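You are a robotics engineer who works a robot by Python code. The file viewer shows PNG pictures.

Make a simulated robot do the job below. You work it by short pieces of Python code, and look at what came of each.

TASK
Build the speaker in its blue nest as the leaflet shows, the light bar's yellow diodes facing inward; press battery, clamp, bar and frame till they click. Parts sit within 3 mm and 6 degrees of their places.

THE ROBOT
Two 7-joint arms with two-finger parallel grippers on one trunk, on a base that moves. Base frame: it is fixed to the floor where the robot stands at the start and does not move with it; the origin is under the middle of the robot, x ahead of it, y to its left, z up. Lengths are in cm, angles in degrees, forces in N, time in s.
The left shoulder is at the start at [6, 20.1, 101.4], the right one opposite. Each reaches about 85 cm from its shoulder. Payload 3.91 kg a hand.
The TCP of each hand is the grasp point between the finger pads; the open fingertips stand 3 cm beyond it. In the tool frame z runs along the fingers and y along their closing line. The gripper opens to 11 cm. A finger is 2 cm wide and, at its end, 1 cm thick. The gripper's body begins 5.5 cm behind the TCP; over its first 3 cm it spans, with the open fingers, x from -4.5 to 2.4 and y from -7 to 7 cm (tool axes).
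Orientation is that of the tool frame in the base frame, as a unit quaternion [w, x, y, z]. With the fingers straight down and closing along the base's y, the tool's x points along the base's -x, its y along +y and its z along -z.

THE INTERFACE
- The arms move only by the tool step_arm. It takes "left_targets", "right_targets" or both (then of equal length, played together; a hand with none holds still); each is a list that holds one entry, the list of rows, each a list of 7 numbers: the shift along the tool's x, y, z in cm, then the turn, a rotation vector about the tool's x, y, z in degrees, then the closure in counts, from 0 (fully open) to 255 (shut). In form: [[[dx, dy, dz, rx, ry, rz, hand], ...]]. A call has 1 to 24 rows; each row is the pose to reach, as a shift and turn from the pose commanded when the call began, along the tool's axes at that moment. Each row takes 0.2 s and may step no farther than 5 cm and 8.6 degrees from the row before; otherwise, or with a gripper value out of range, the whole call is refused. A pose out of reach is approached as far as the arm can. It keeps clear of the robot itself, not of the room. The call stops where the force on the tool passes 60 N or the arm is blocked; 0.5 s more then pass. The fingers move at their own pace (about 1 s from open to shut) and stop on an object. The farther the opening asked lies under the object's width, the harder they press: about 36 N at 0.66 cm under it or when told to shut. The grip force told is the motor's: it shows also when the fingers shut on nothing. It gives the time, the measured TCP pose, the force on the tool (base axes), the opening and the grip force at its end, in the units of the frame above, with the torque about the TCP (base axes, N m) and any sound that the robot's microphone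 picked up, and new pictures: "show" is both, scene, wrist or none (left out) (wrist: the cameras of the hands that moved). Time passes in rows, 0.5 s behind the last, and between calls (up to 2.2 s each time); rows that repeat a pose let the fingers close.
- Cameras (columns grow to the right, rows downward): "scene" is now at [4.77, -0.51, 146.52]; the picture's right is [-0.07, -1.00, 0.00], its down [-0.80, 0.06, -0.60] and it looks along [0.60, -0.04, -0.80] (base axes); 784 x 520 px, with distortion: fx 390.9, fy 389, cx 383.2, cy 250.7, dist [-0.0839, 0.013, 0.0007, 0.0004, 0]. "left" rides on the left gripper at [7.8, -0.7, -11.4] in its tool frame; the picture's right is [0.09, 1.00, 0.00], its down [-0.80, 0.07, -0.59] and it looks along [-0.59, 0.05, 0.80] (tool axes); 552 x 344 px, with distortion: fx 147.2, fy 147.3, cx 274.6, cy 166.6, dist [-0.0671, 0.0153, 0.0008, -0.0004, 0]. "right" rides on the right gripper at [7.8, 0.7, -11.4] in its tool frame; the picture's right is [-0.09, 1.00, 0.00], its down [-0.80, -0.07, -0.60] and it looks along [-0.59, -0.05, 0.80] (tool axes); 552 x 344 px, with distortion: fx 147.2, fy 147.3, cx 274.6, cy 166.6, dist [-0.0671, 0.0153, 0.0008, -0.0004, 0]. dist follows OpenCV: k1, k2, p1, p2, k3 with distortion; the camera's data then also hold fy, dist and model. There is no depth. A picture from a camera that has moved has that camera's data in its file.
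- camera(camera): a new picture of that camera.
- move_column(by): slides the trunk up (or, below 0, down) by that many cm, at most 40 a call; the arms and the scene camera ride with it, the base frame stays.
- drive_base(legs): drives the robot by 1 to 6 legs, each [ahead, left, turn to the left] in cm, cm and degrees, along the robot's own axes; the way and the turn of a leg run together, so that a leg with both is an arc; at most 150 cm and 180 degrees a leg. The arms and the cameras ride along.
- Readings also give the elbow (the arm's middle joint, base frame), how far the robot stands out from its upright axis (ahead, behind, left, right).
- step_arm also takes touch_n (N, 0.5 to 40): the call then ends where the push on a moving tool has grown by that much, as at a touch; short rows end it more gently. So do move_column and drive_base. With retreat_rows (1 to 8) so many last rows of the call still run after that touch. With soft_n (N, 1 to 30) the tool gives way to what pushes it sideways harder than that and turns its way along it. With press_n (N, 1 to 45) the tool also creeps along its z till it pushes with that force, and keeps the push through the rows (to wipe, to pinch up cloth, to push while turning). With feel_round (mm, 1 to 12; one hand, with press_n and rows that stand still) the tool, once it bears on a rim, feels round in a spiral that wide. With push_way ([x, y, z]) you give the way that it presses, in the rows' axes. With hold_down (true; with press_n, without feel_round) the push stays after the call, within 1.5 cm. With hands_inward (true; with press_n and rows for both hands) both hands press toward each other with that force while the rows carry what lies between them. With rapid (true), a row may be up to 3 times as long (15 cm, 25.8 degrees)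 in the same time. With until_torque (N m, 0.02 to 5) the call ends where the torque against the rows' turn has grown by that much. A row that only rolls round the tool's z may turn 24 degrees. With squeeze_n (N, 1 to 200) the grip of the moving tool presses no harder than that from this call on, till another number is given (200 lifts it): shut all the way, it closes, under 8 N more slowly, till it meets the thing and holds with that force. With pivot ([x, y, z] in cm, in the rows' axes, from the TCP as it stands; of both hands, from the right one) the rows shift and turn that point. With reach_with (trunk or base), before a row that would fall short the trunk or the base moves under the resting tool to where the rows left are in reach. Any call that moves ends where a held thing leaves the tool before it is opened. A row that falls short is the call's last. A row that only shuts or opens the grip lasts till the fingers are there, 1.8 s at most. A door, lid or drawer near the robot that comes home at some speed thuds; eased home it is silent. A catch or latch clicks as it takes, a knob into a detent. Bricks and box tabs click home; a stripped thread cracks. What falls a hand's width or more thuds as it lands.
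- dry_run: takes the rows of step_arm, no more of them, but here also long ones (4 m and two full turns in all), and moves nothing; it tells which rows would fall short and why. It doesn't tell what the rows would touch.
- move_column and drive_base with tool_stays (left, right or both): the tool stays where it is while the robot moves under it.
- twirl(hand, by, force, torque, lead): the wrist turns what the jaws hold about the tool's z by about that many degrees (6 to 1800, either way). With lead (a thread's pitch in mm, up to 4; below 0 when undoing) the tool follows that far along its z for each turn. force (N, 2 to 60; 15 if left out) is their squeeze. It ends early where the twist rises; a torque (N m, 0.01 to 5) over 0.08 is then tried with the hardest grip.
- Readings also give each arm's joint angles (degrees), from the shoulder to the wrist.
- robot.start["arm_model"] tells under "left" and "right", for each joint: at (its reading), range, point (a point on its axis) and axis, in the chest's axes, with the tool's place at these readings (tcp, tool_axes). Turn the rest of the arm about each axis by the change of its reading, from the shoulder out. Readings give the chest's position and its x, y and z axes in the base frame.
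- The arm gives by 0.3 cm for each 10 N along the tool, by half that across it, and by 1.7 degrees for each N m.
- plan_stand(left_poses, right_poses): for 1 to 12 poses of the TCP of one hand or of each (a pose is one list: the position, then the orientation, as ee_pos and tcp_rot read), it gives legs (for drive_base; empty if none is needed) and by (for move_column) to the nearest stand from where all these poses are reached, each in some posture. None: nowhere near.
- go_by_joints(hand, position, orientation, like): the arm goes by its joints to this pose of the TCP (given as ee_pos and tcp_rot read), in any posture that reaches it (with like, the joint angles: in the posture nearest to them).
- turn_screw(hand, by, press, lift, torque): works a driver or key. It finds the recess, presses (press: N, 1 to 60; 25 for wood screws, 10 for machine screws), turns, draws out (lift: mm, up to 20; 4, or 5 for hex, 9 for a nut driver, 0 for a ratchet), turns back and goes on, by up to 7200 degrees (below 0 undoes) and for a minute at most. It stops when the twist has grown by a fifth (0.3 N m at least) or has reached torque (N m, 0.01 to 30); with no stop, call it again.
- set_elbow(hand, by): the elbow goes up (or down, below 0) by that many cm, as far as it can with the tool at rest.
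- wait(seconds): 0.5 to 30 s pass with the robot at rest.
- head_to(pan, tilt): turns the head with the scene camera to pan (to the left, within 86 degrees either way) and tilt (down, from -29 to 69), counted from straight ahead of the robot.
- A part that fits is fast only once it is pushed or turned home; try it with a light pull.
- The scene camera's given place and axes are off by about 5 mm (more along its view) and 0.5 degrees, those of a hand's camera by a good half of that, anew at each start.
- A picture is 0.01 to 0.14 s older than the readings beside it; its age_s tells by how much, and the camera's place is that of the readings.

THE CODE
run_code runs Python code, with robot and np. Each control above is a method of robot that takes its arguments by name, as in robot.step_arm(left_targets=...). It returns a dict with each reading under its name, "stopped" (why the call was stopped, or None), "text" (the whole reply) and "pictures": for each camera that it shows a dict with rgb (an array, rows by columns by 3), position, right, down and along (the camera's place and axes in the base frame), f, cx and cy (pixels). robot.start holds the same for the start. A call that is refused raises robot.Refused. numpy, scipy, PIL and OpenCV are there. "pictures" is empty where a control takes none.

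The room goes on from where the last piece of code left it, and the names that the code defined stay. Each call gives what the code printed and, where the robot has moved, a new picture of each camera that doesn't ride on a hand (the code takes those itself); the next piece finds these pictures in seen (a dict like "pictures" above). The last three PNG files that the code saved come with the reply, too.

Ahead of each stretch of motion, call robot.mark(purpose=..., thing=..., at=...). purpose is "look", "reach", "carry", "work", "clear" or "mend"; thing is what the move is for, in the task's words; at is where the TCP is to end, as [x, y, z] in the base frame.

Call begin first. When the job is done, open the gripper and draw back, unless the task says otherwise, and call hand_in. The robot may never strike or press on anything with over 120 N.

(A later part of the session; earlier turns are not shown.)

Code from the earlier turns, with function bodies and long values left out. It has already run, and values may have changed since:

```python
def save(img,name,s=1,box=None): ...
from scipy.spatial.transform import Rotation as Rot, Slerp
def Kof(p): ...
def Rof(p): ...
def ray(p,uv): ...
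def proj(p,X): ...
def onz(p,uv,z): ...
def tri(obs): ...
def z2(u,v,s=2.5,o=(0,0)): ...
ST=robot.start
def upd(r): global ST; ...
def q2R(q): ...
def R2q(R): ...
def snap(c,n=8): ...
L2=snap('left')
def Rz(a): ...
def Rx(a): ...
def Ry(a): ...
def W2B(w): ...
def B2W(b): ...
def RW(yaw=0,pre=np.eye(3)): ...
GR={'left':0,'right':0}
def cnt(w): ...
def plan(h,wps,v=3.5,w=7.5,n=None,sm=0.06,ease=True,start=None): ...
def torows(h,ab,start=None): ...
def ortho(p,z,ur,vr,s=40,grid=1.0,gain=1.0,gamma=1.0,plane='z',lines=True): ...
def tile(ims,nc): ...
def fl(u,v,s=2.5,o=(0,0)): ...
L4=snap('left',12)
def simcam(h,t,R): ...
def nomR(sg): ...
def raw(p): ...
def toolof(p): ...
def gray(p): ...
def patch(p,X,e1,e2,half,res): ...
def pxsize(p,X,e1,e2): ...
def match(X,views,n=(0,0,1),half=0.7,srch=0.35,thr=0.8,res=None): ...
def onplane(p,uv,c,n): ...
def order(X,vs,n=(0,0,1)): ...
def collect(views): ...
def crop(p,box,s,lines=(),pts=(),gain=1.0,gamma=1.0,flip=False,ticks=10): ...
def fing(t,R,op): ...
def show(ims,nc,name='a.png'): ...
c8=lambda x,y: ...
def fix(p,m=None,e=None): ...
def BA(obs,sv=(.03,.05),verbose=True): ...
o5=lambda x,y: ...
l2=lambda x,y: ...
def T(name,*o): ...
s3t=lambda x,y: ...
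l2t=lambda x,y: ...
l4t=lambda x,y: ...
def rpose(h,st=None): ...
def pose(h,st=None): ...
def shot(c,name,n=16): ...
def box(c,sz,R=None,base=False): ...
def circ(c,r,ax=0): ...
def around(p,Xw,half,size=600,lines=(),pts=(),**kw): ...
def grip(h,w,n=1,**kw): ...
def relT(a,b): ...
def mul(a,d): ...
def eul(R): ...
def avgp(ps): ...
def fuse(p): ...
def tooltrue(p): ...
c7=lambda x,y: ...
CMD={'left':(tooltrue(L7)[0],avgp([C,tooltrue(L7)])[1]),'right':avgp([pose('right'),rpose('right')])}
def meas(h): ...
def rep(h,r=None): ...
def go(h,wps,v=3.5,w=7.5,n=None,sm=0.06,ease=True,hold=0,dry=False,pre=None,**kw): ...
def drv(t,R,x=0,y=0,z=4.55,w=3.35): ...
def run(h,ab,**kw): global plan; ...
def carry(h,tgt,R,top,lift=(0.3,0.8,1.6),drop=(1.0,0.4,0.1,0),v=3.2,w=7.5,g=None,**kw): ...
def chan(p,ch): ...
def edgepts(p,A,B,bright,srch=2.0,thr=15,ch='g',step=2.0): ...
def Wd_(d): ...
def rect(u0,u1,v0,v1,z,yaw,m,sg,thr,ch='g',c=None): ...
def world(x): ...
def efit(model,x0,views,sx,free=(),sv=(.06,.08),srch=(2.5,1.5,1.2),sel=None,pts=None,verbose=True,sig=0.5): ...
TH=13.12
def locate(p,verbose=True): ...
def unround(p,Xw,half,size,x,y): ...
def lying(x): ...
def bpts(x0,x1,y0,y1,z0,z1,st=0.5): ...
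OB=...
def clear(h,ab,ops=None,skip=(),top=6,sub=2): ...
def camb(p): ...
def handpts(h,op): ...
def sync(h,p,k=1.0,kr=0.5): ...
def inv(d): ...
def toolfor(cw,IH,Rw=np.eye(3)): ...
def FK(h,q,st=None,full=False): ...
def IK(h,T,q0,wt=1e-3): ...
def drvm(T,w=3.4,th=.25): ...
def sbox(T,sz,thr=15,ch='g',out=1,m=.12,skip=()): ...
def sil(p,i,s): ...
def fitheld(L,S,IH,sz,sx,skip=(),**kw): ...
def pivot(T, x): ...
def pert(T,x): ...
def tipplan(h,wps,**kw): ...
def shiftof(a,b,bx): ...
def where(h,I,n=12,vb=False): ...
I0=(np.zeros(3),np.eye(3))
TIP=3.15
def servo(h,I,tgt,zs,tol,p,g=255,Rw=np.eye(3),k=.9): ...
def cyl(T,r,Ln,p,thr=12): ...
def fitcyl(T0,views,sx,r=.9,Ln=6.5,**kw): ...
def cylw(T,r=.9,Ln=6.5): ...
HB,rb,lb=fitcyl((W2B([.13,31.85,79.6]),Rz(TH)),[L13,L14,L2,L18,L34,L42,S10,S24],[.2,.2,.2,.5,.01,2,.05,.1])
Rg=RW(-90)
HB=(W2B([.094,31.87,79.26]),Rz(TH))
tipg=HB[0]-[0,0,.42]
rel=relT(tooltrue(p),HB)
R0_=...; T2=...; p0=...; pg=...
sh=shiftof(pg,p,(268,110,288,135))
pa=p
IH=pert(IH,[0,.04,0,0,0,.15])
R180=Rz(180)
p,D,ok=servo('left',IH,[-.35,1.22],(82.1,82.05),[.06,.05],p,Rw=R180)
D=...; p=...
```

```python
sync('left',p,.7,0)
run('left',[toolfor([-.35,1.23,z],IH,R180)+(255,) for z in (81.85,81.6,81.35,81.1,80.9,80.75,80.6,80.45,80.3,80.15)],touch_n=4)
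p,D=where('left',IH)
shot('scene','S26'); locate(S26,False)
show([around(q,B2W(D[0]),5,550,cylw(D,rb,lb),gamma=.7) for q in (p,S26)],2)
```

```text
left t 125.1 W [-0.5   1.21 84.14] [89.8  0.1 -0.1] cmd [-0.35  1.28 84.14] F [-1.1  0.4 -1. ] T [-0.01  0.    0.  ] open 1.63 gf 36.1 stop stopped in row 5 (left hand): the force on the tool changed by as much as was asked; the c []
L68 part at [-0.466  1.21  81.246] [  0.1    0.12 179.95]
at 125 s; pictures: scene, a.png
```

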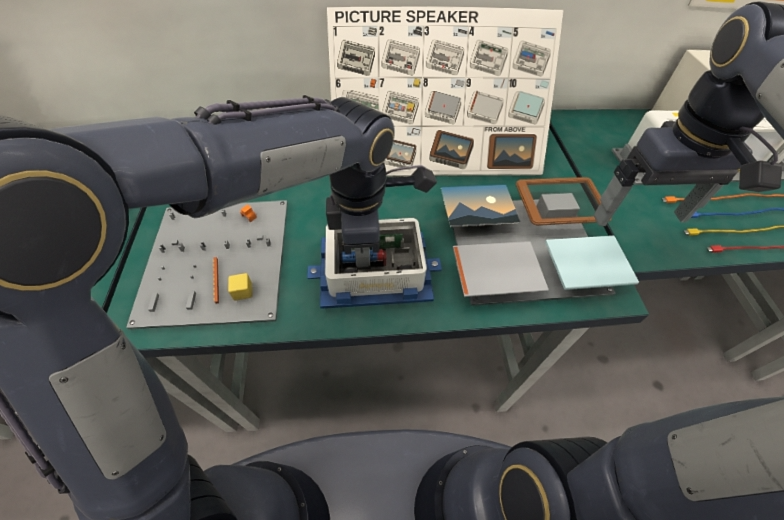

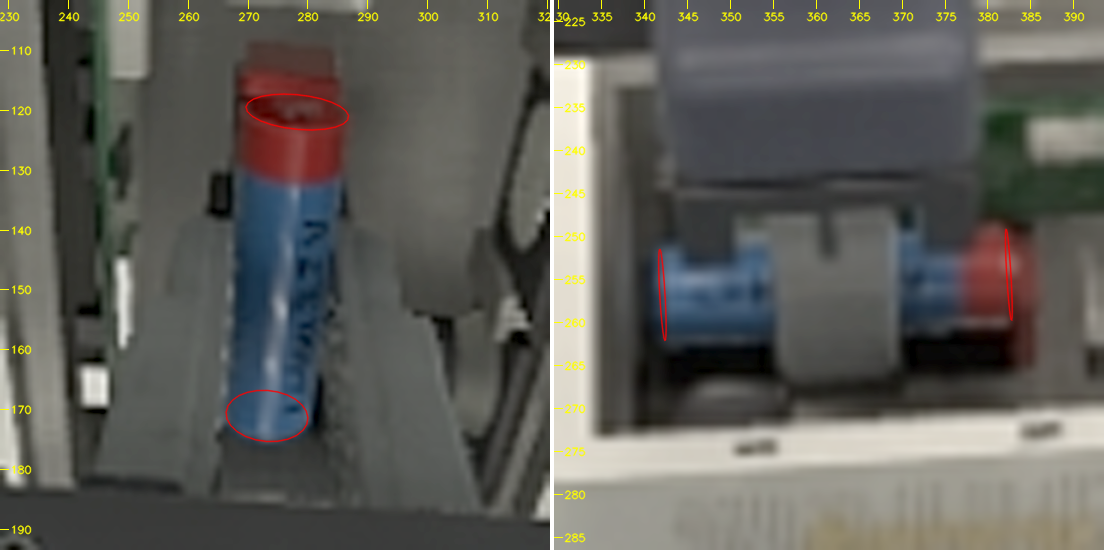

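```python
p0,R0_=CMD['left']; p1=p0+Wd_([.1,0,0]); g=round(cnt(2.1))
run('left',[(p1,R0_,255),(p1,R0_,g),(p1,R0_,g)])
p,D=where('left',I0); shot('scene','S27'); locate(S27,False)
BS=(W2B([-.35,1.22,80.4]),Rz(TH+180))
B2,_,_=fitcyl(BS,[p,S27],[.1,.1,.4,3,.01,1,.01,.01],rb,lb); print(B2W(B2[0]))
show([around(q,B2W(BS[0]),5,650,cylw(B2,rb,lb),gamma=.6) for q in (p,S27)],2)
```

```text
left t 126.1 W [-0.38  1.28 84.16] [89.8  0.1 -0. ] cmd [-0.25  1.28 84.14] F [-1.3 -0.2  0.5] T [ 0.   -0.03 -0.01] open 2.1 gf 0.1 stop  []
L69 part at [-0.37   1.294 84.102] [ 126.98 -127.42   -0.02]
cyl [ 0.052 -0.096  0.589 -0.134  0.     0.155  0.849  6.383]
[-0.402  1.316 80.989]
at 126 s; pictures: scene, a.png
```

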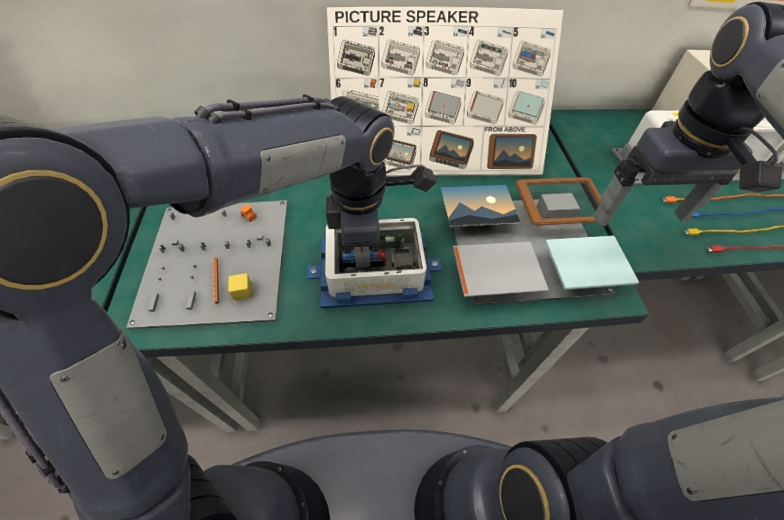

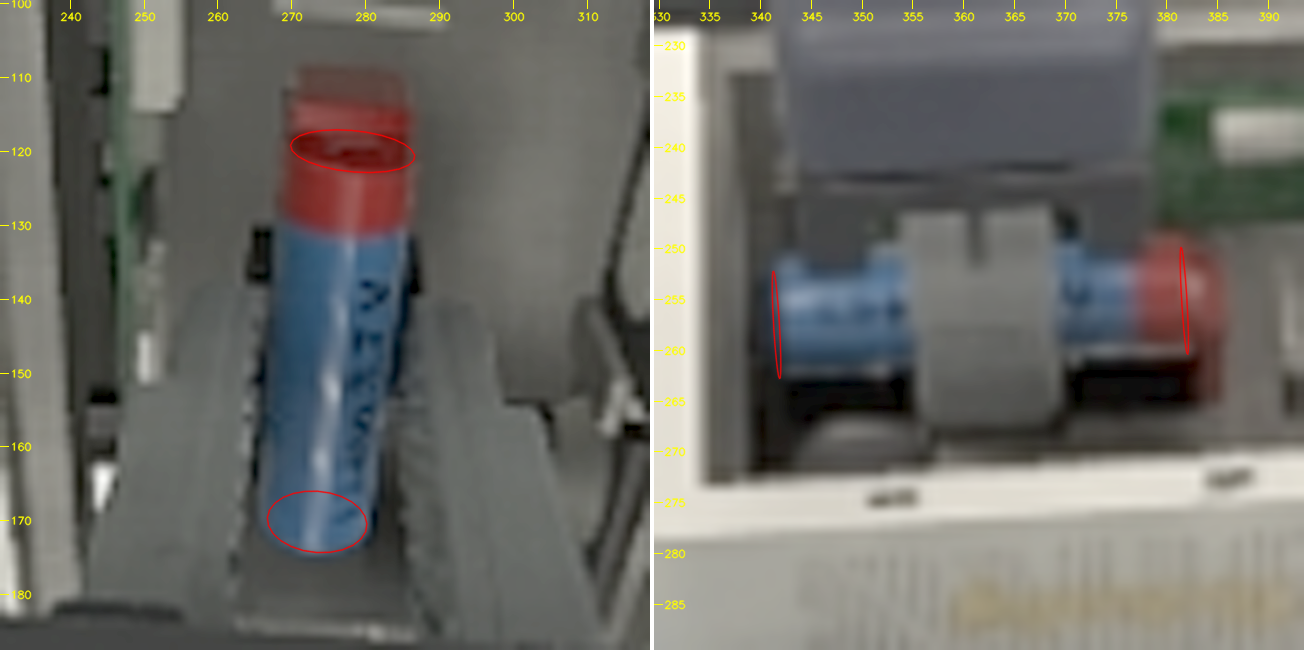

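```python
sync('left',p,.7,0)
robot.mark(purpose='work',thing='battery',at=W2B([-.35,1.22,84.25]).tolist())
g=round(cnt(.45)); R9=RW(90); g0=GR['left']
run('left',[(W2B([-.36,1.24,z+TIP]),R9,gg) for z,gg in ((81.6,g0),(82.25,g0),(82.35,g),(82.35,g),(82.2,g))])
run('left',[(W2B([-.36,1.24,82.15+TIP]),R9,g)]*6,press_n=22)
print(ST['text'])
p,D=where('left',(np.array([0,0,TIP]),np.eye(3))); shot('scene','S27'); locate(S27,False)
BS=(W2B([-.35,1.22,80.25]),Rz(TH+180))
show([around(q,B2W(BS[0]),5,550,cylw(BS,rb,lb),gamma=.6) for q in (p,S27)],2)
```

```text
left t 127.4 W [-0.51  1.11 85.27] [89.8 -0.3  0. ] cmd [-0.36  1.24 85.35] F [-1.2  0.8  0.7] T [ 0.02 -0.    0.03] open 0.48 gf 0.0 stop  []
left t 128.8 W [-0.45  1.26 84.42] [89.9 -0.7 -0.2] cmd [-0.36  1.24 83.7 ] F [-0.8  0.8 24. ] T [0.03 0.05 0.  ] open 0.51 gf 1.1 stop  ['heard: snap']
time: 128.8
left_ee_pos: [51.77, -0.9, 84.43]
left_tcp_rot: [-0.004, 0.782, -0.623, 0.005]
left_wrist_force: [-1.0, 0.6, 24.0]
left_mean force: [-0.52, 0.63, 13.61]
left_wrist_torque: [0.02, 0.06, 0.0]
left_opening: 0.51
left_grasp_force: 1.1
left_joint angles: [-42.9, 33.2, -9.4, 92.6, -12.6, 65.9, 130.8]
left_elbow: [26.06, 12.69, 117.37]
right_ee_pos: [54.81, -38.54, 96.9]
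right_tcp_rot: [-0.001, -0.111, 0.994, 0.0]
right_wrist_force: [-0.5, 0.1, -0.8]
right_mean force: [-0.03, 0.01, -0.09]
right_wrist_torque: [-0.02, -0.01, 0.0]
right_opening: 10.99
right_grasp_force: 0.0
right_joint angles: [-1.2, -0.8, -12.7, 88.1, -19.9, 88.7, -11.7]
right_elbow: [23.52, -38.99, 118.36]
left joints allow a turn about the tool's z of: [340.0, -100.0]
trunk travel left (down, up): [-30.8, 28.2]
robot x, y, heading: [11.2, -9.26, 12.7]
stands out: [47.1, 28.7, 29.8, 45.2]
chest position: [11.24, -9.39, 86.49]
chest axes: [[0.975, 0.2222, -0.0003], [-0.2222, 0.975, 0.0007], [0.0005, -0.0006, 1.0]]
head pan, tilt: [-4.1, 53.2]
heard: snap
L70 part at [-0.347  1.196 81.26 ] [-126.85  127.16   -1.  ]
at 129 s; pictures: scene, a.png
```

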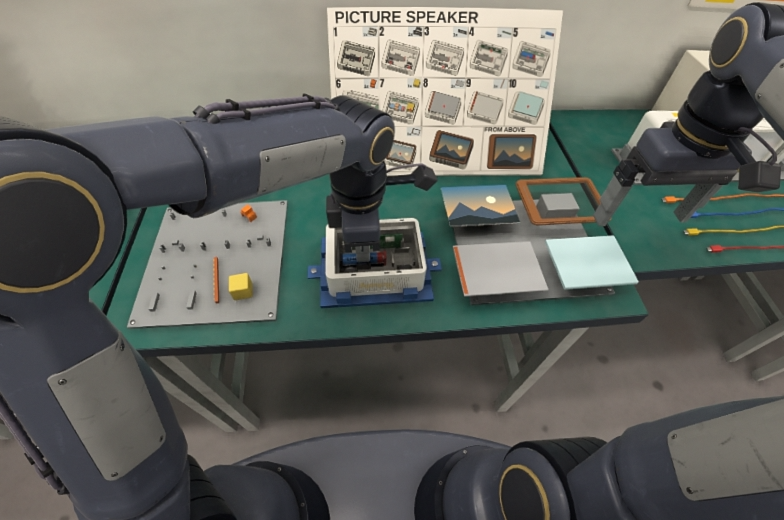

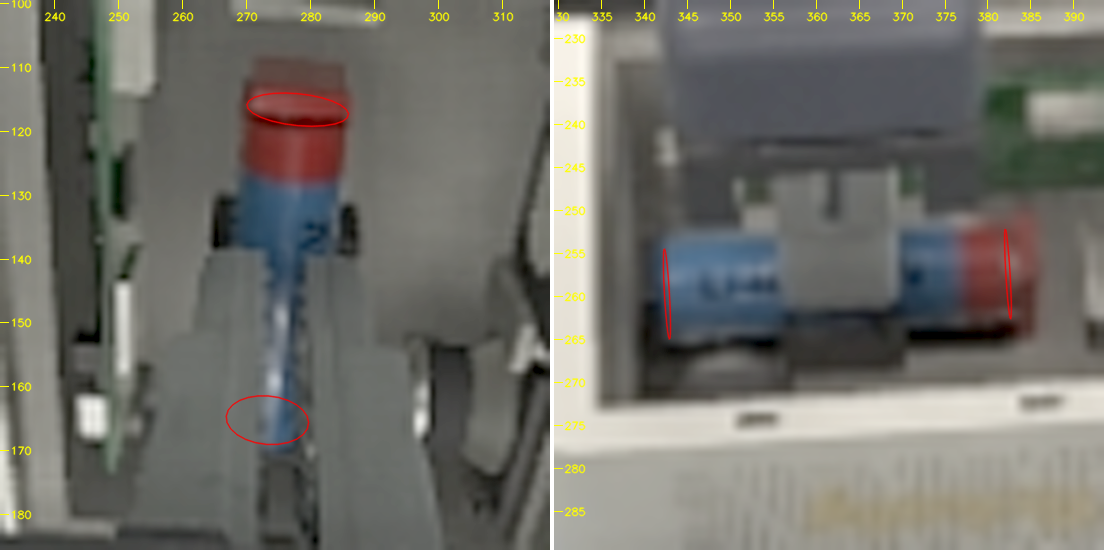

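```python
cw=[11.4,21.4,79.6]
show([around(q,cw,2.2,420,gamma=.8) for q in (L7,L11,L12,L4,L51,L54,L43,L63)],4)
show([ortho(q,80.9,(9,14),(19,24),80,grid=.5,lines=False) for q in (L7,L6,L4,L2,L51,L54,L43,L63)],4,'b.png')
```

```text
at 129 s; pictures: a.png, b.png
```

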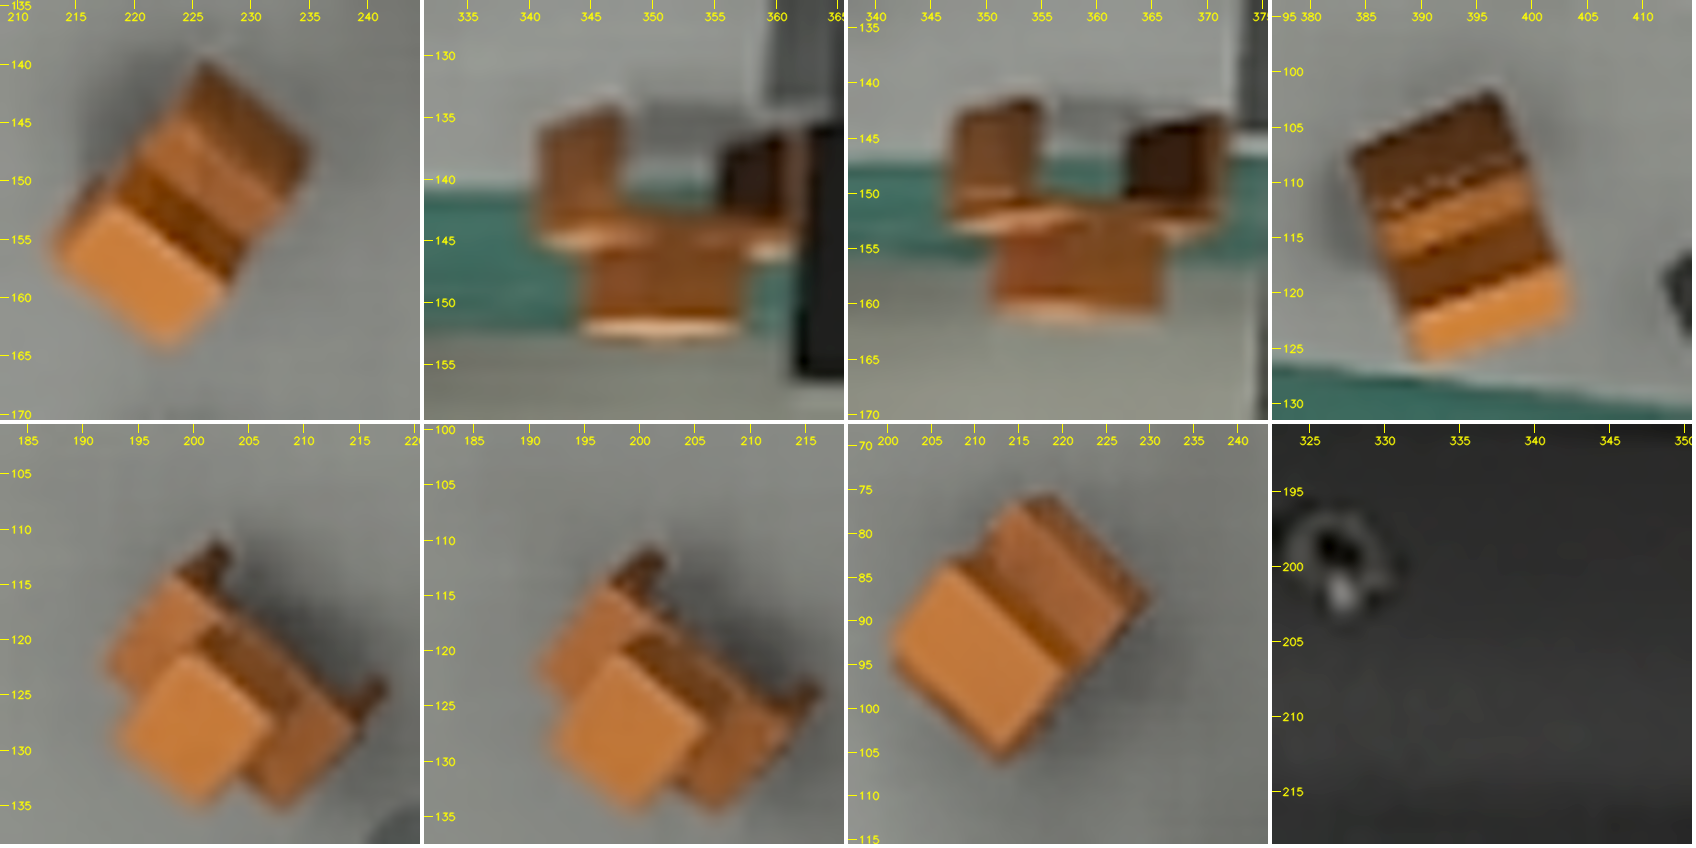

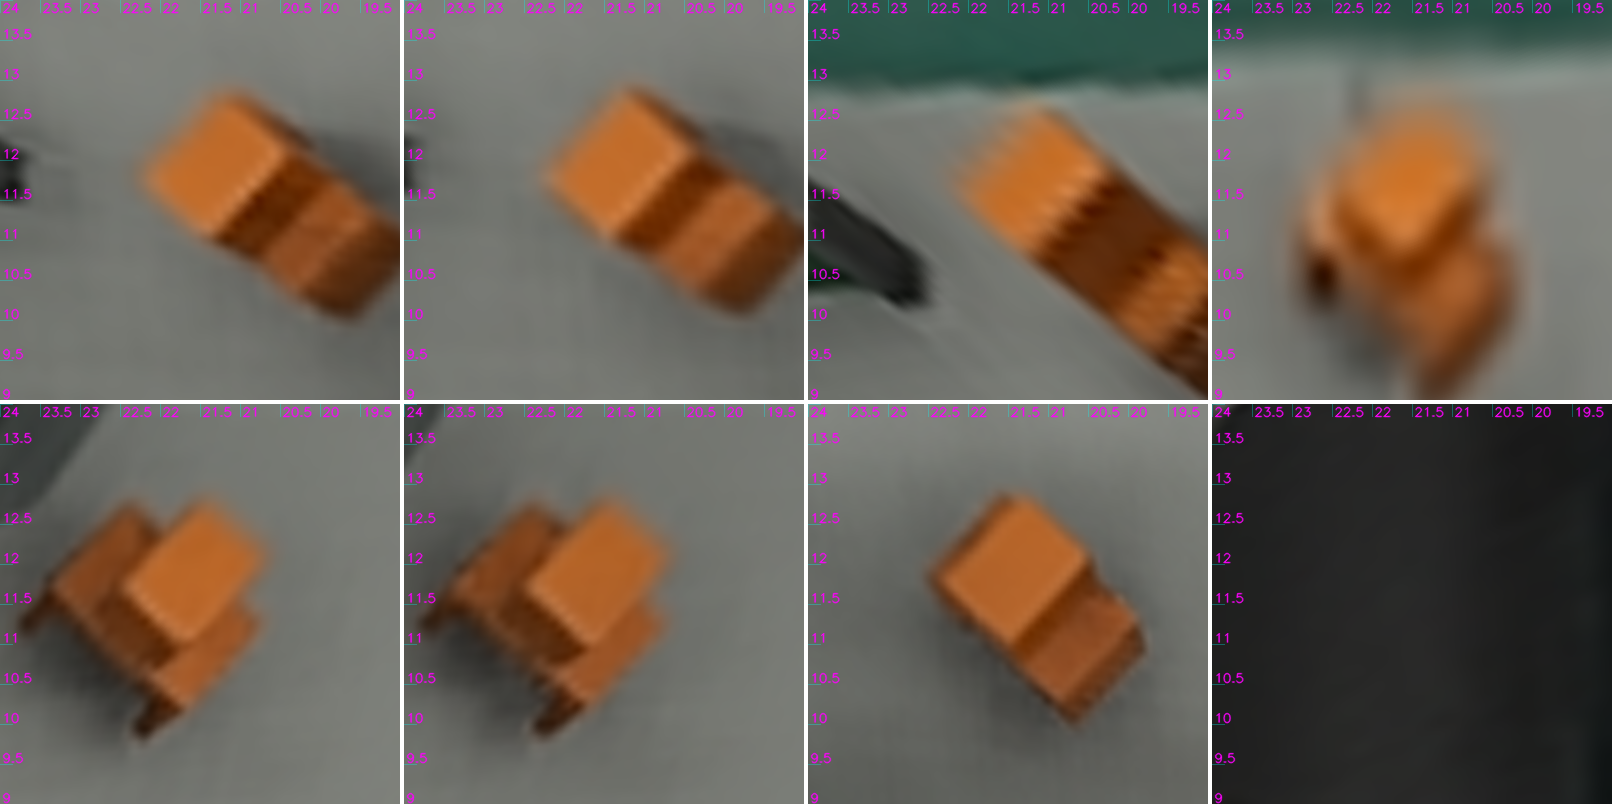

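```python
def chan(p,ch):
    key='ch'+ch
    if key not in p:
        a=p['rgb'].astype(np.float32)
        p[key]={'g':gray(p),'r':a[...,0],'b':a[...,2],'o':a[...,0]-a[...,2],'gr':a[...,1]-a[...,0],'s':a[...,2]-0.25*a[...,0]}[ch].copy()
    return p[key]
def clampparts(T,s):
    w,kl,kh,bl,bh,lt=s  # frame at the feet's middle; x = long axis
    f=lambda c,sz:(pert(T,[*c,0,0,0]),sz)
    return [f([0,0,(kh+bh)/2],(kl,w,kh-bh)),f([0,0,bh-.15],(bl,w,.3)),f([bl/2-lt/2,0,bh/2],(lt,w,bh)),f([-bl/2+lt/2,0,bh/2],(lt,w,bh))]
def hits(p,X,parts):
    for (c,R),sz in parts:
        o=R.T@(p['position']-c); d=R.T@(X-p['position']); h=np.array(sz)/2
        t1=(-h-o)/d;t2=(h-o)/d
        if np.minimum(t1,t2).max()<np.maximum(t1,t2).min(): return True
    return False
def fitparts(fn,T0,s0,views,sx,ch='s',out=1,thr=15,**kw):
    cur={}
    def model(x):
        ps=fn(pert(T0,x),x[6:]); cur['p']=ps; L=[]
        for T,sz in ps:
            for s in sbox(T,sz,thr,ch,out,m=.08):
                n=max(1,int(np.linalg.norm(s[1]-s[0])/.45+.01)) if 'n' not in cur else cur['n'][len(cur.setdefault('k',[]))%len(cur['n'])]
                cur.setdefault('k',[]).append(n)
                L+=[(s[0]+(s[1]-s[0])*i/n,s[0]+(s[1]-s[0])*(i+1)/n)+s[2:] for i in range(n)]
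        cur.setdefault('n',list(cur['k'])); cur['k']=[]
        return L
    x=efit(model,np.r_[np.zeros(6),s0],views,sx,sel=lambda p,i,s: sil(p,i,s) and not any(hits(p,X+.06*(s[5]+s[6]),cur['p']) for X in s[:2]),verbose=False,**kw)
    print('fit',x); return pert(T0,x),x[6:]
def wire(parts): return sum([box(T[0],sz,T[1],True) for T,sz in parts],[])
HC,CS=fitparts(clampparts,(W2B([11.85,21.5,78.33]),Rz(TH+43)),[1.4,1.15,2.4,2.5,1.45,.3],[L7,L11,L12,L4,L51,L54,L43,L45],[.2,.2,.02,.1,.1,4,.1,.1,.2,.2,.2,.05])
print(B2W(HC[0]),Rot.from_matrix(Rz(TH).T@HC[1]).as_rotvec(degrees=True))
show([around(q,cw,2.2,420,wire(clampparts(HC,CS)),gamma=.8) for q in (L12,L4,L54,L43)],4)
```

```text
fit [ 0.116 -0.14   0.023  0.018  0.009  3.684  1.581  1.175  2.253  2.499  1.275  0.258]
[12.03  21.477 78.353] [ 0.013  0.015 46.684]
at 129 s; pictures: a.png
```

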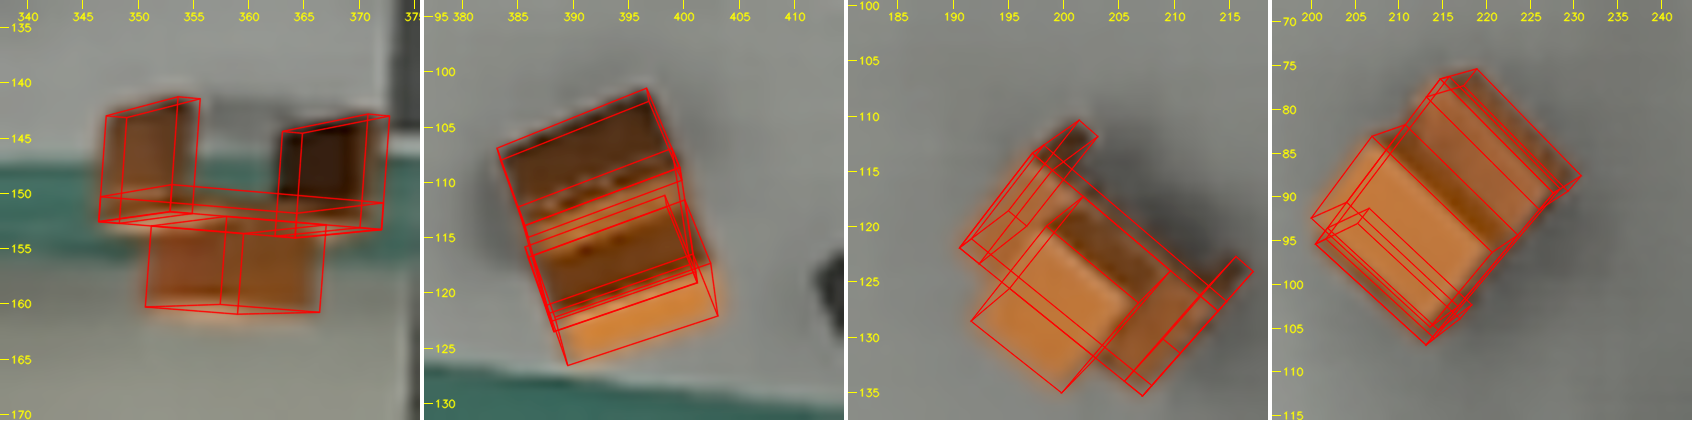

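```python
Rg=RW(136.7); tipg=HC[0]+[0,0,1.275+.1]
p0,R0_=CMD['left']; sl=Slerp([0,1],Rot.from_matrix([R0_,Rg]))
ab=[(p0+[0,0,d],R0_,GR['left']) for d in (.9,2.6)]
ab+=tipplan('left',[(W2B([.3,3,86.3]),sl(.1).as_matrix(),cnt(1)),(W2B([5,11,86.5]),sl(.5).as_matrix(),cnt(2)),(tipg+[0,0,4],sl(.97).as_matrix(),cnt(2.0)),(tipg+[0,0,1.7],Rg)],v=3.2,start=ab[-1][:2])
run('left',ab,dry=True); clear('left',ab)
robot.mark(purpose='reach',thing='clamp',at=(tipg-Rg[:,2]*TIP).tolist())
run('left',ab)
p,D=where('left',I0,vb=True); shot('scene','S28'); locate(S28,False)
HC2,_=fitparts(clampparts,HC,CS,[p],[.1,.1,.01,.1,.1,1.5]+[.005]*6)
show([around(p,cw,2.5,500,wire(clampparts(HC2,CS)),gamma=.8),crop(S28,(322,212,432,282),8,gamma=.7)],2)
```

```text
every row is in reach
clear 13 [(0.58, 12, 'f+', 'clamp'), (0.58, 12, 'f-', 'clamp'), (1.25, 0, 'f+', 'nest'), (1.25, 0, 'f-', 'nest'), (2.03, 3, 'f-', 'rimL'), (2.13, 3, 'f+', 'rimL')]
left t 131.8 W [11.95 21.33 84.54] [136.6   0.1   0.1] cmd [12.03 21.48 84.58] F [ 0.3 -0.4  0.1] T [-0.    0.03  0.01] open 1.98 gf 0.1 stop  []
L71 0:40/-0.18 1:38/0.15 3:26/0.07 4:42/-0.09 5:42/0.25 7:24/0.09 9:76/-0.01 10:64/-0.00 [-0.07 -0.01 -0.15]
 tool [11.914 21.334 84.382] [136.56  -0.02   0.15]
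L71 part at [11.914 21.334 84.382] [-167.09   66.55    0.06]
fit [ 0.002  0.009 -0.001  0.001 -0.002 -0.443  1.581  1.175  2.253  2.498  1.274  0.258]
at 132 s; pictures: scene, a.png
```

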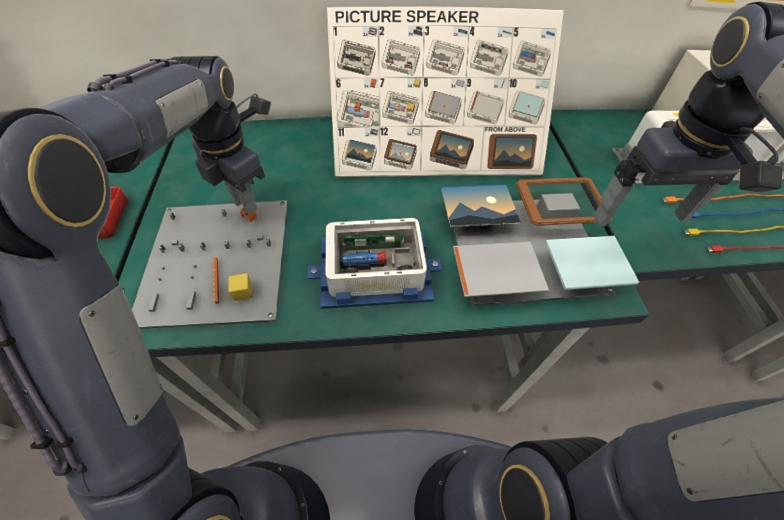

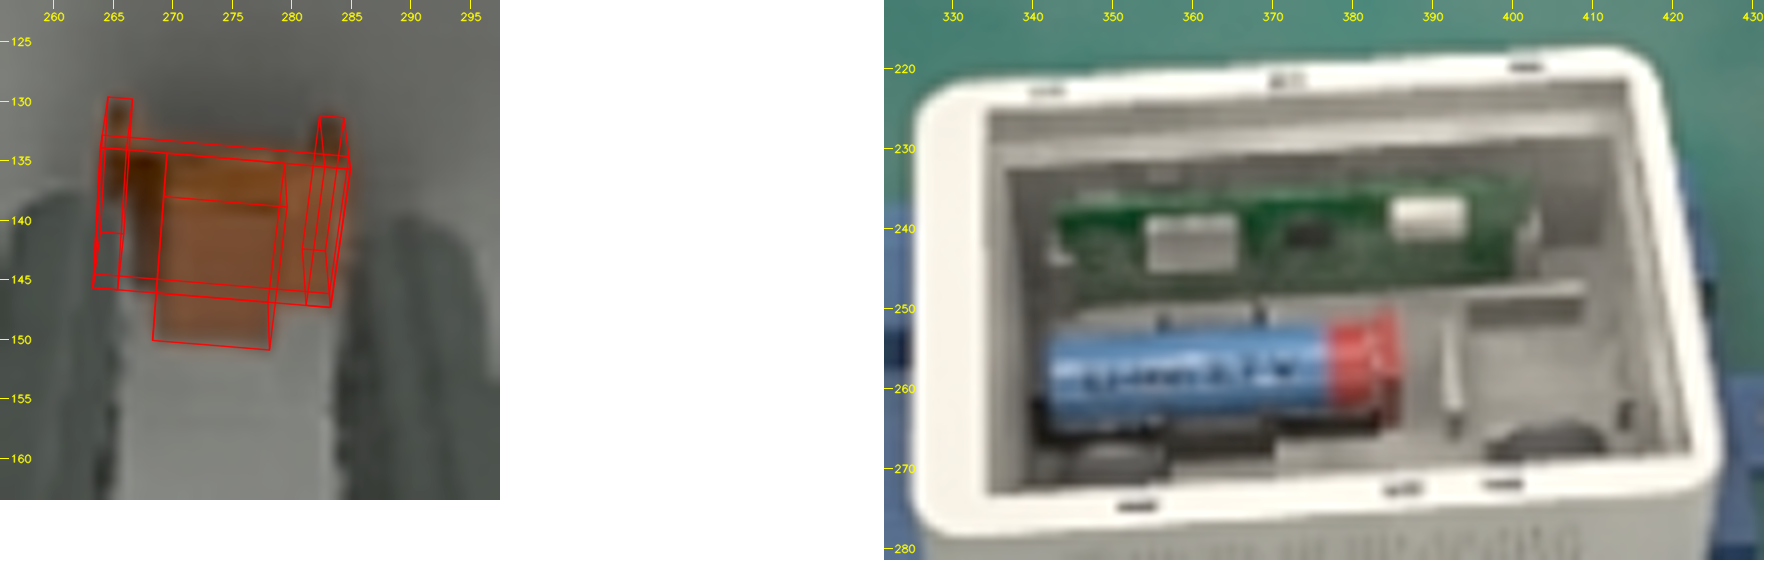

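```python
B2,_,_=fitcyl((W2B([-.35,1.22,80.4]),Rz(TH+180)),[S28],[.02,.1,.3,2,.01,.5,.01,.01],rb,lb); print('battery',B2W(B2[0]))
HC=HC2; sync('left',p,.8,.3); Rg=RW(136.4); tipg=HC[0]+[0,0,1.275+.14]
run('left',tipplan('left',[(tipg+[0,0,1.0],Rg),(tipg,Rg)],v=.6))
p,D=where('left',I0); rel=relT(tooltrue(p),HC); print(rel[0])
p0,R0_=CMD['left']; run('left',[(p0+R0_@[0,rel[0][1]*.7,0],R0_,255)]*3)
p,D=where('left',I0); IH=relT(tooltrue(p),HC); print(IH)
IH=(IH[0]*[1,0,1],np.array([[0,-1.,0],[-1,0,0],[0,0,-1]])); OB.pop('clamp',None)
if ST['left_opening']>.9 and ST['left_grasp_force']>30:
    robot.mark(purpose='carry',thing='clamp',at=toolfor([-.35,1.2,80.6],IH)[0].tolist())
    sync('left',p,.5,.3); T2=toolfor([-.35,1.2,82.0],IH)
    carry('left',B2W(T2[0]),T2[1],B2W(T2[0])[2]+3.6,lift=(.4,1.3),drop=(2.6,1.4,.5,0),v=3)
    p,D=where('left',IH,20,vb=True); shot('scene','S29'); locate(S29,False)
    show([around(q,B2W(D[0])+[0,0,.5],2.8,600,wire(clampparts(D,CS)),gamma=.6) for q in (p,S29)],2)
```

```text
cyl [-0.002 -0.044  0.136  0.071  0.    -0.017  0.838  6.383]
battery [-0.348  1.264 80.536]
left t 133.2 W [12.06 21.63 82.99] [136.6   0.1   0.1] cmd [12.03 21.48 82.92] F [ 0.   0.1 -0.3] T [ 0.01 -0.02  0.04] open 1.98 gf 0.0 stop  []
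L72 part at [12.035 21.596 82.839] [-167.06   66.62    0.03]
[0.075 0.098 4.487]
left t 134.4 W [12.04 21.59 82.99] [136.6   0.1   0.1] cmd [11.98 21.43 82.92] F [1.  0.3 2. ] T [-0.02  0.   -0.01] open 1.08 gf 36.1 stop  []
L73 part at [12.012 21.552 82.845] [-167.05   66.62    0.08]
(array([0.064, 0.05 , 4.492]), array([[ 0.005, -1.   , -0.001],
       [-1.   , -0.005, -0.002],
       [ 0.002,  0.002, -1.   ]]))
left t 137.9 W [-0.3   1.26 86.39] [90.3 -0.   0.1] cmd [-0.35  1.26 86.49] F [-0.   0.7 -0.4] T [ 0.    0.   -0.02] open 1.08 gf 35.9 stop  []
L74 0:60/-0.32 1:62/0.04 2:56/-0.02 3:14/0.18 4:58/-0.22 5:60/0.10 6:55/-0.02 [-0.01  0.    0.08]
 tool [-0.315  1.271 86.482] [90.31  0.01  0.09]
L74 part at [-0.315  1.214 81.99 ] [0.09 0.01 0.31]
at 138 s; pictures: scene, a.png
```

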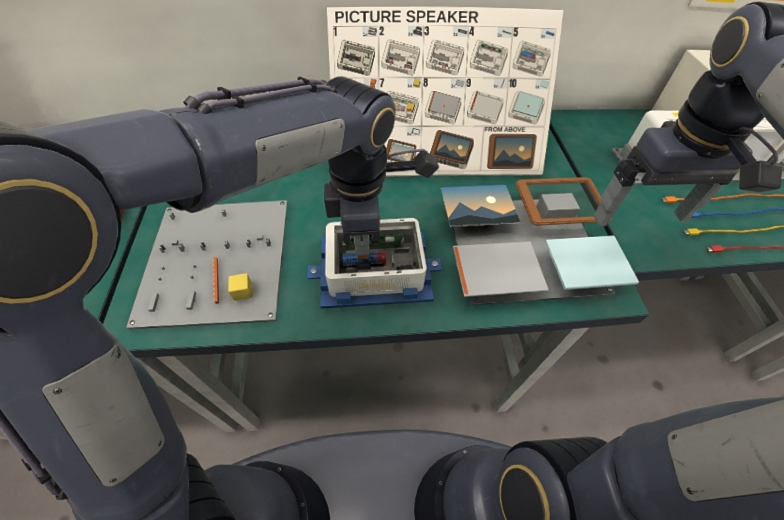

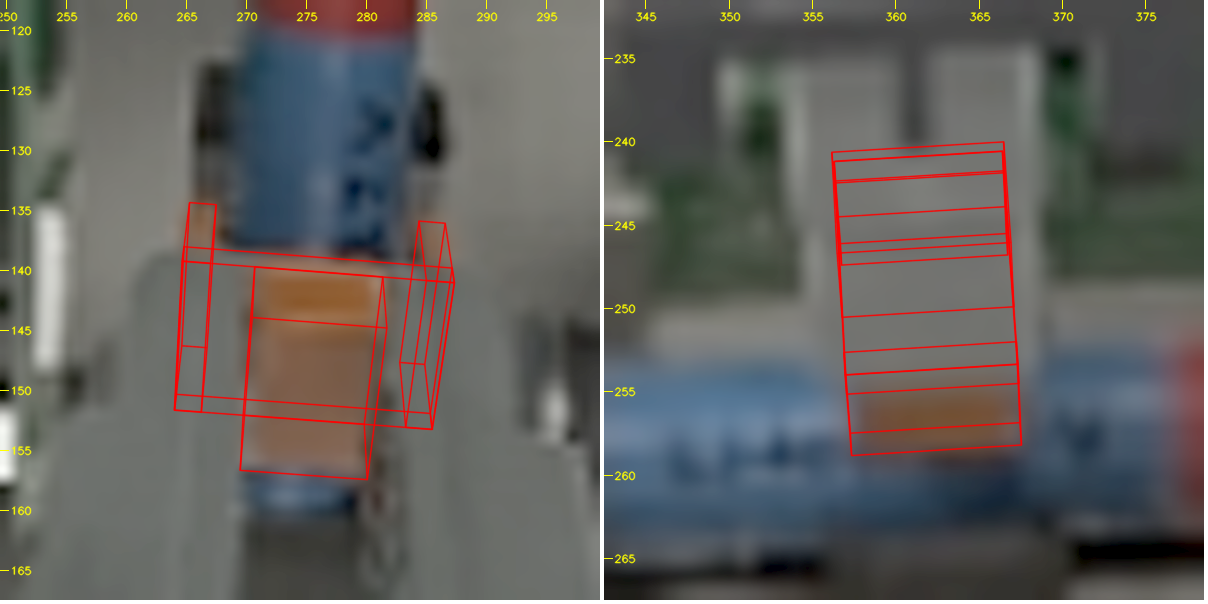

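```python
sync('left',p,.7,.3)
run('left',[toolfor([-.35,1.2,z],IH)+(255,) for z in (81.75,81.45,81.2,81.0,80.85,80.7,80.55,80.4,80.25)],touch_n=3.5)
p,D=where('left',IH); shot('scene','S29'); locate(S29,False)
show([around(q,B2W(D[0])+[0,0,.5],2.8,550,gamma=.55) for q in (p,S29)],2)
```

```text
left t 140.3 W [-0.29  1.29 84.89] [90.3 -0.   0. ] cmd [-0.35  1.26 84.89] F [-0.5  0.2 -2.4] T [0.01 0.03 0.01] open 1.08 gf 35.5 stop stopped in row 9 (left hand): the force on the tool changed by as much as was asked; the c ['heard: snap']
L75 part at [-0.361  1.174 80.432] [ 0.02 -0.01  0.32]
at 140 s; pictures: scene, a.png
```

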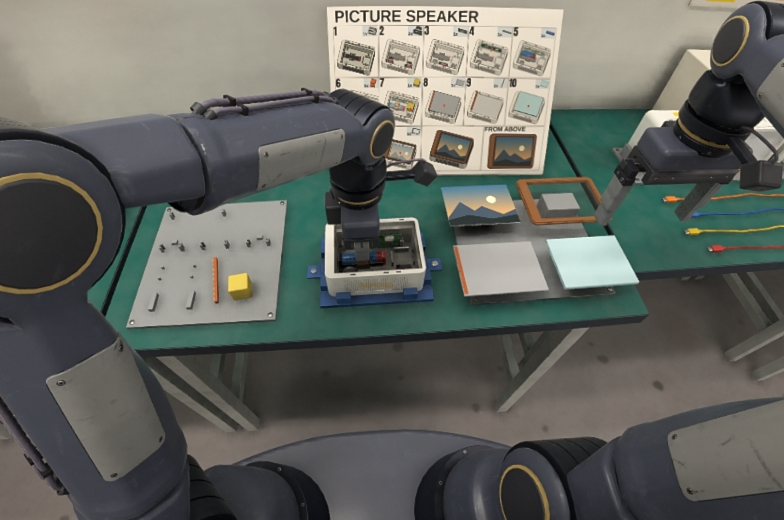

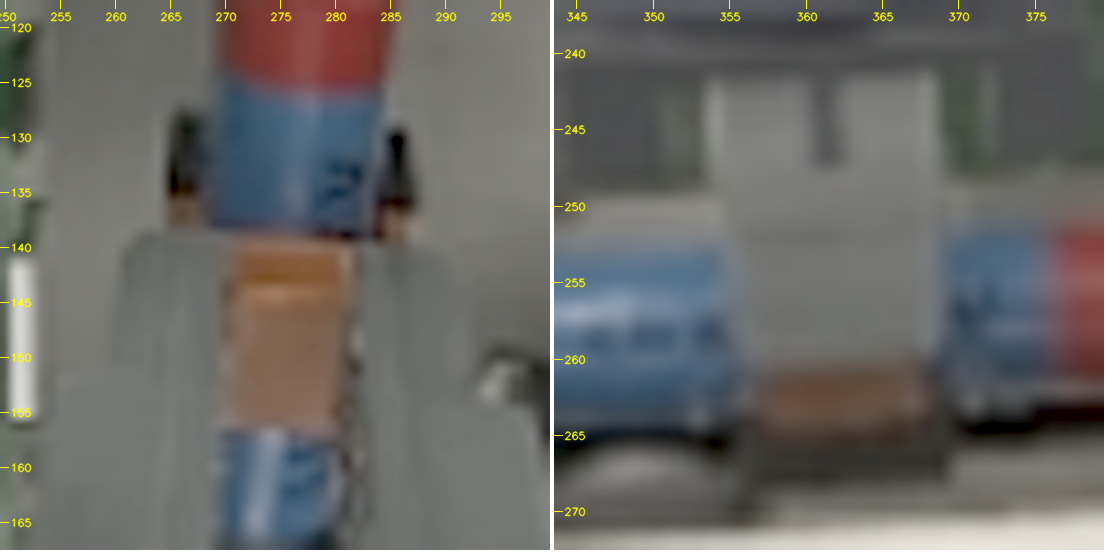

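```python
robot.mark(purpose='work',thing='clamp',at=CMD['left'][0].tolist())
p0,R0_=CMD['left']
run('left',[(p0+[0,0,d],R0_,255) for d in (-.25,-.5)]); p,D=where('left',IH)
run('left',[(p0+[0,0,d],R0_,255) for d in (-.15,.08)]); p,D=where('left',IH)
```

```text
left t 141.0 W [-0.28  1.29 84.87] [90.3 -0.  -0.1] cmd [-0.35  1.26 84.39] F [-1.3  0.2  8.4] T [0.06 0.04 0.01] open 1.08 gf 35.7 stop  []
L76 part at [-0.36   1.169 80.425] [-0.1  0.   0.3]
left t 141.8 W [-0.34  1.25 85.06] [89.9 -0.   0.1] cmd [-0.35  1.26 84.97] F [ 0.2 -1.8 -1.9] T [-0.06 -0.05  0.05] open 1.08 gf 36.1 stop  []
L77 part at [-0.357  1.174 80.44 ] [ 0.05 -0.01  0.02]
at 142 s; pictures: scene
```

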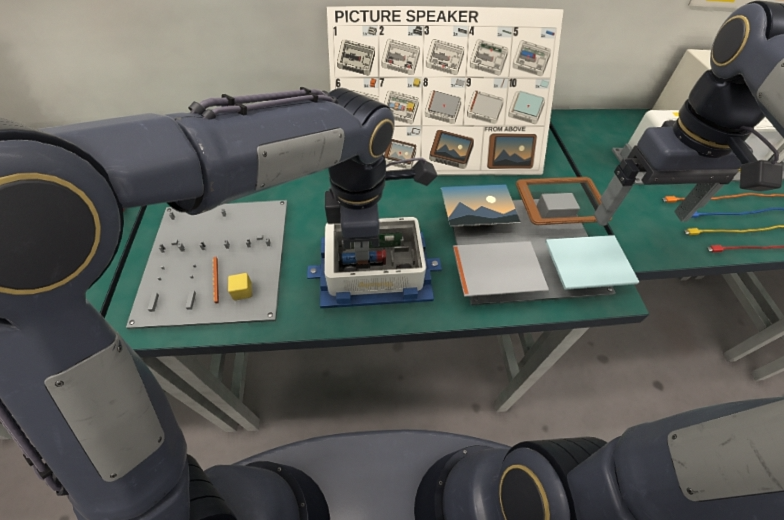

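```python
fb=lambda T,s:[(T,s)]
HF,FS=fitparts(fb,(W2B([-4.09,20.42,79.8]),Rz(TH+8)),[3,3,2.95],[L7,L2,L13,L18,L42,L60,S10],[.2,.2,.1,.1,.1,3,.1,.1,.1],ch='b')
yf=Rot.from_matrix(Rz(TH).T@HF[1]).as_rotvec(degrees=True)[2]; print(B2W(HF[0]),yf)
robot.mark(purpose='clear',thing='clamp',at=(p0+[0,0,2.4]).tolist())
g=round(cnt(1.7)); run('left',[(p0,R0_,g)]*2)
Rg=RW(90+yf); tipg=W2B([*B2W(HF[0])[:2],81.28-.8])+Rg[:,0]*.2
sl=Slerp([0,1],Rot.from_matrix([R0_,Rg]))
ab=[(p0+[0,0,d],R0_,g) for d in (.6,2.0)]
ab+=tipplan('left',[(W2B([-.6,3,86]),sl(.1).as_matrix(),cnt(2.2)),(W2B([-2,11,86.3]),sl(.5).as_matrix(),cnt(3.5)),(tipg+[0,0,3.6],Rg,cnt(4.0)),(tipg+[0,0,1.5],Rg)],v=3.2,start=ab[-1][:2])
clear('left',ab)
robot.mark(purpose='reach',thing='yellow foam block',at=(tipg-Rg[:,2]*TIP).tolist())
run('left',ab)
p,D=where('left',I0,vb=True); shot('scene','S30'); locate(S30,False)
HF2,_=fitparts(fb,HF,FS,[p],[.1,.1,.01,.1,.1,1.5,.005,.005,.005],ch='b')
show([around(p,B2W(HF[0]),3,500,wire(fb(HF2,FS)),gamma=.8),crop(S30,(322,212,432,282),8,gamma=.7),ortho(L74,80.1,(-2.8,2.2),(-7.7,-2.7),100,grid=.5,gain=1.6,lines=False)],3)
```

```text
fit [ 0.107  0.03   0.208 -0.002  0.018  1.379  2.884  2.953  3.07 ]
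[-3.989 20.465 80.008] 9.378681418137521
left t 142.7 W [-0.35  1.25 85.08] [89.9 -0.   0.1] cmd [-0.35  1.26 84.89] F [0.3 0.7 0. ] T [ 0.   -0.03  0.  ] open 1.68 gf 0.1 stop  []
clear 11 [(0.73, 10, 'f+', 'foam'), (0.77, 10, 'f-', 'foam'), (1.81, 0, 'f-', 'ledB'), (1.86, 3, 'f-', 'rimL'), (1.89, 3, 'f+', 'rimL'), (2.08, 0, 'f-', 'rimB')]
left t 145.5 W [-4.08 20.46 85.51] [99.2 -0.   0.1] cmd [-3.96 20.27 85.13] F [ 0.3 -0.3  0.1] T [0.   0.01 0.01] open 3.9 gf 0.1 stop  []
L78 8:30/0.01 9:68/-0.00 10:115/0.00 [0.03 0.01 0.05]
 tool [-4.047 20.457 85.55 ] [99.18 -0.05  0.03]
L78 part at [-4.047 20.457 85.55 ] [-137.01  116.66   -0.02]
fit [ 0.005 -0.001  0.     0.     0.     0.048  2.884  2.953  3.07 ]
at 146 s; pictures: scene
```

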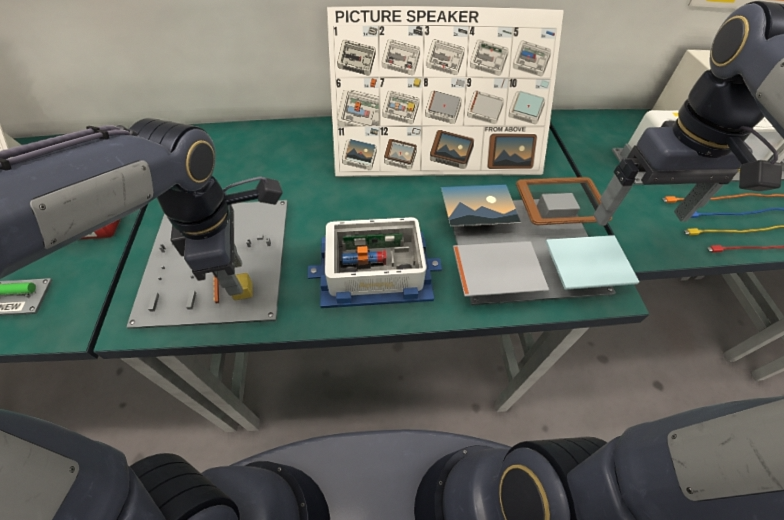

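```python
show([around(p,B2W(HF[0]),3,500,wire(fb(HF2,FS)),gamma=.8),around(L11,B2W(HF[0]),3,500,wire(fb(HF2,FS)),gamma=.8),ortho(L74,80.1,(-2.8,2.2),(-7.7,-2.7),100,grid=.5,gain=1.6,lines=False)],3)
show([crop(S30,(322,212,432,282),8,gamma=.7)],1,'b.png')
```

```text
at 146 s; pictures: a.png, b.png
```

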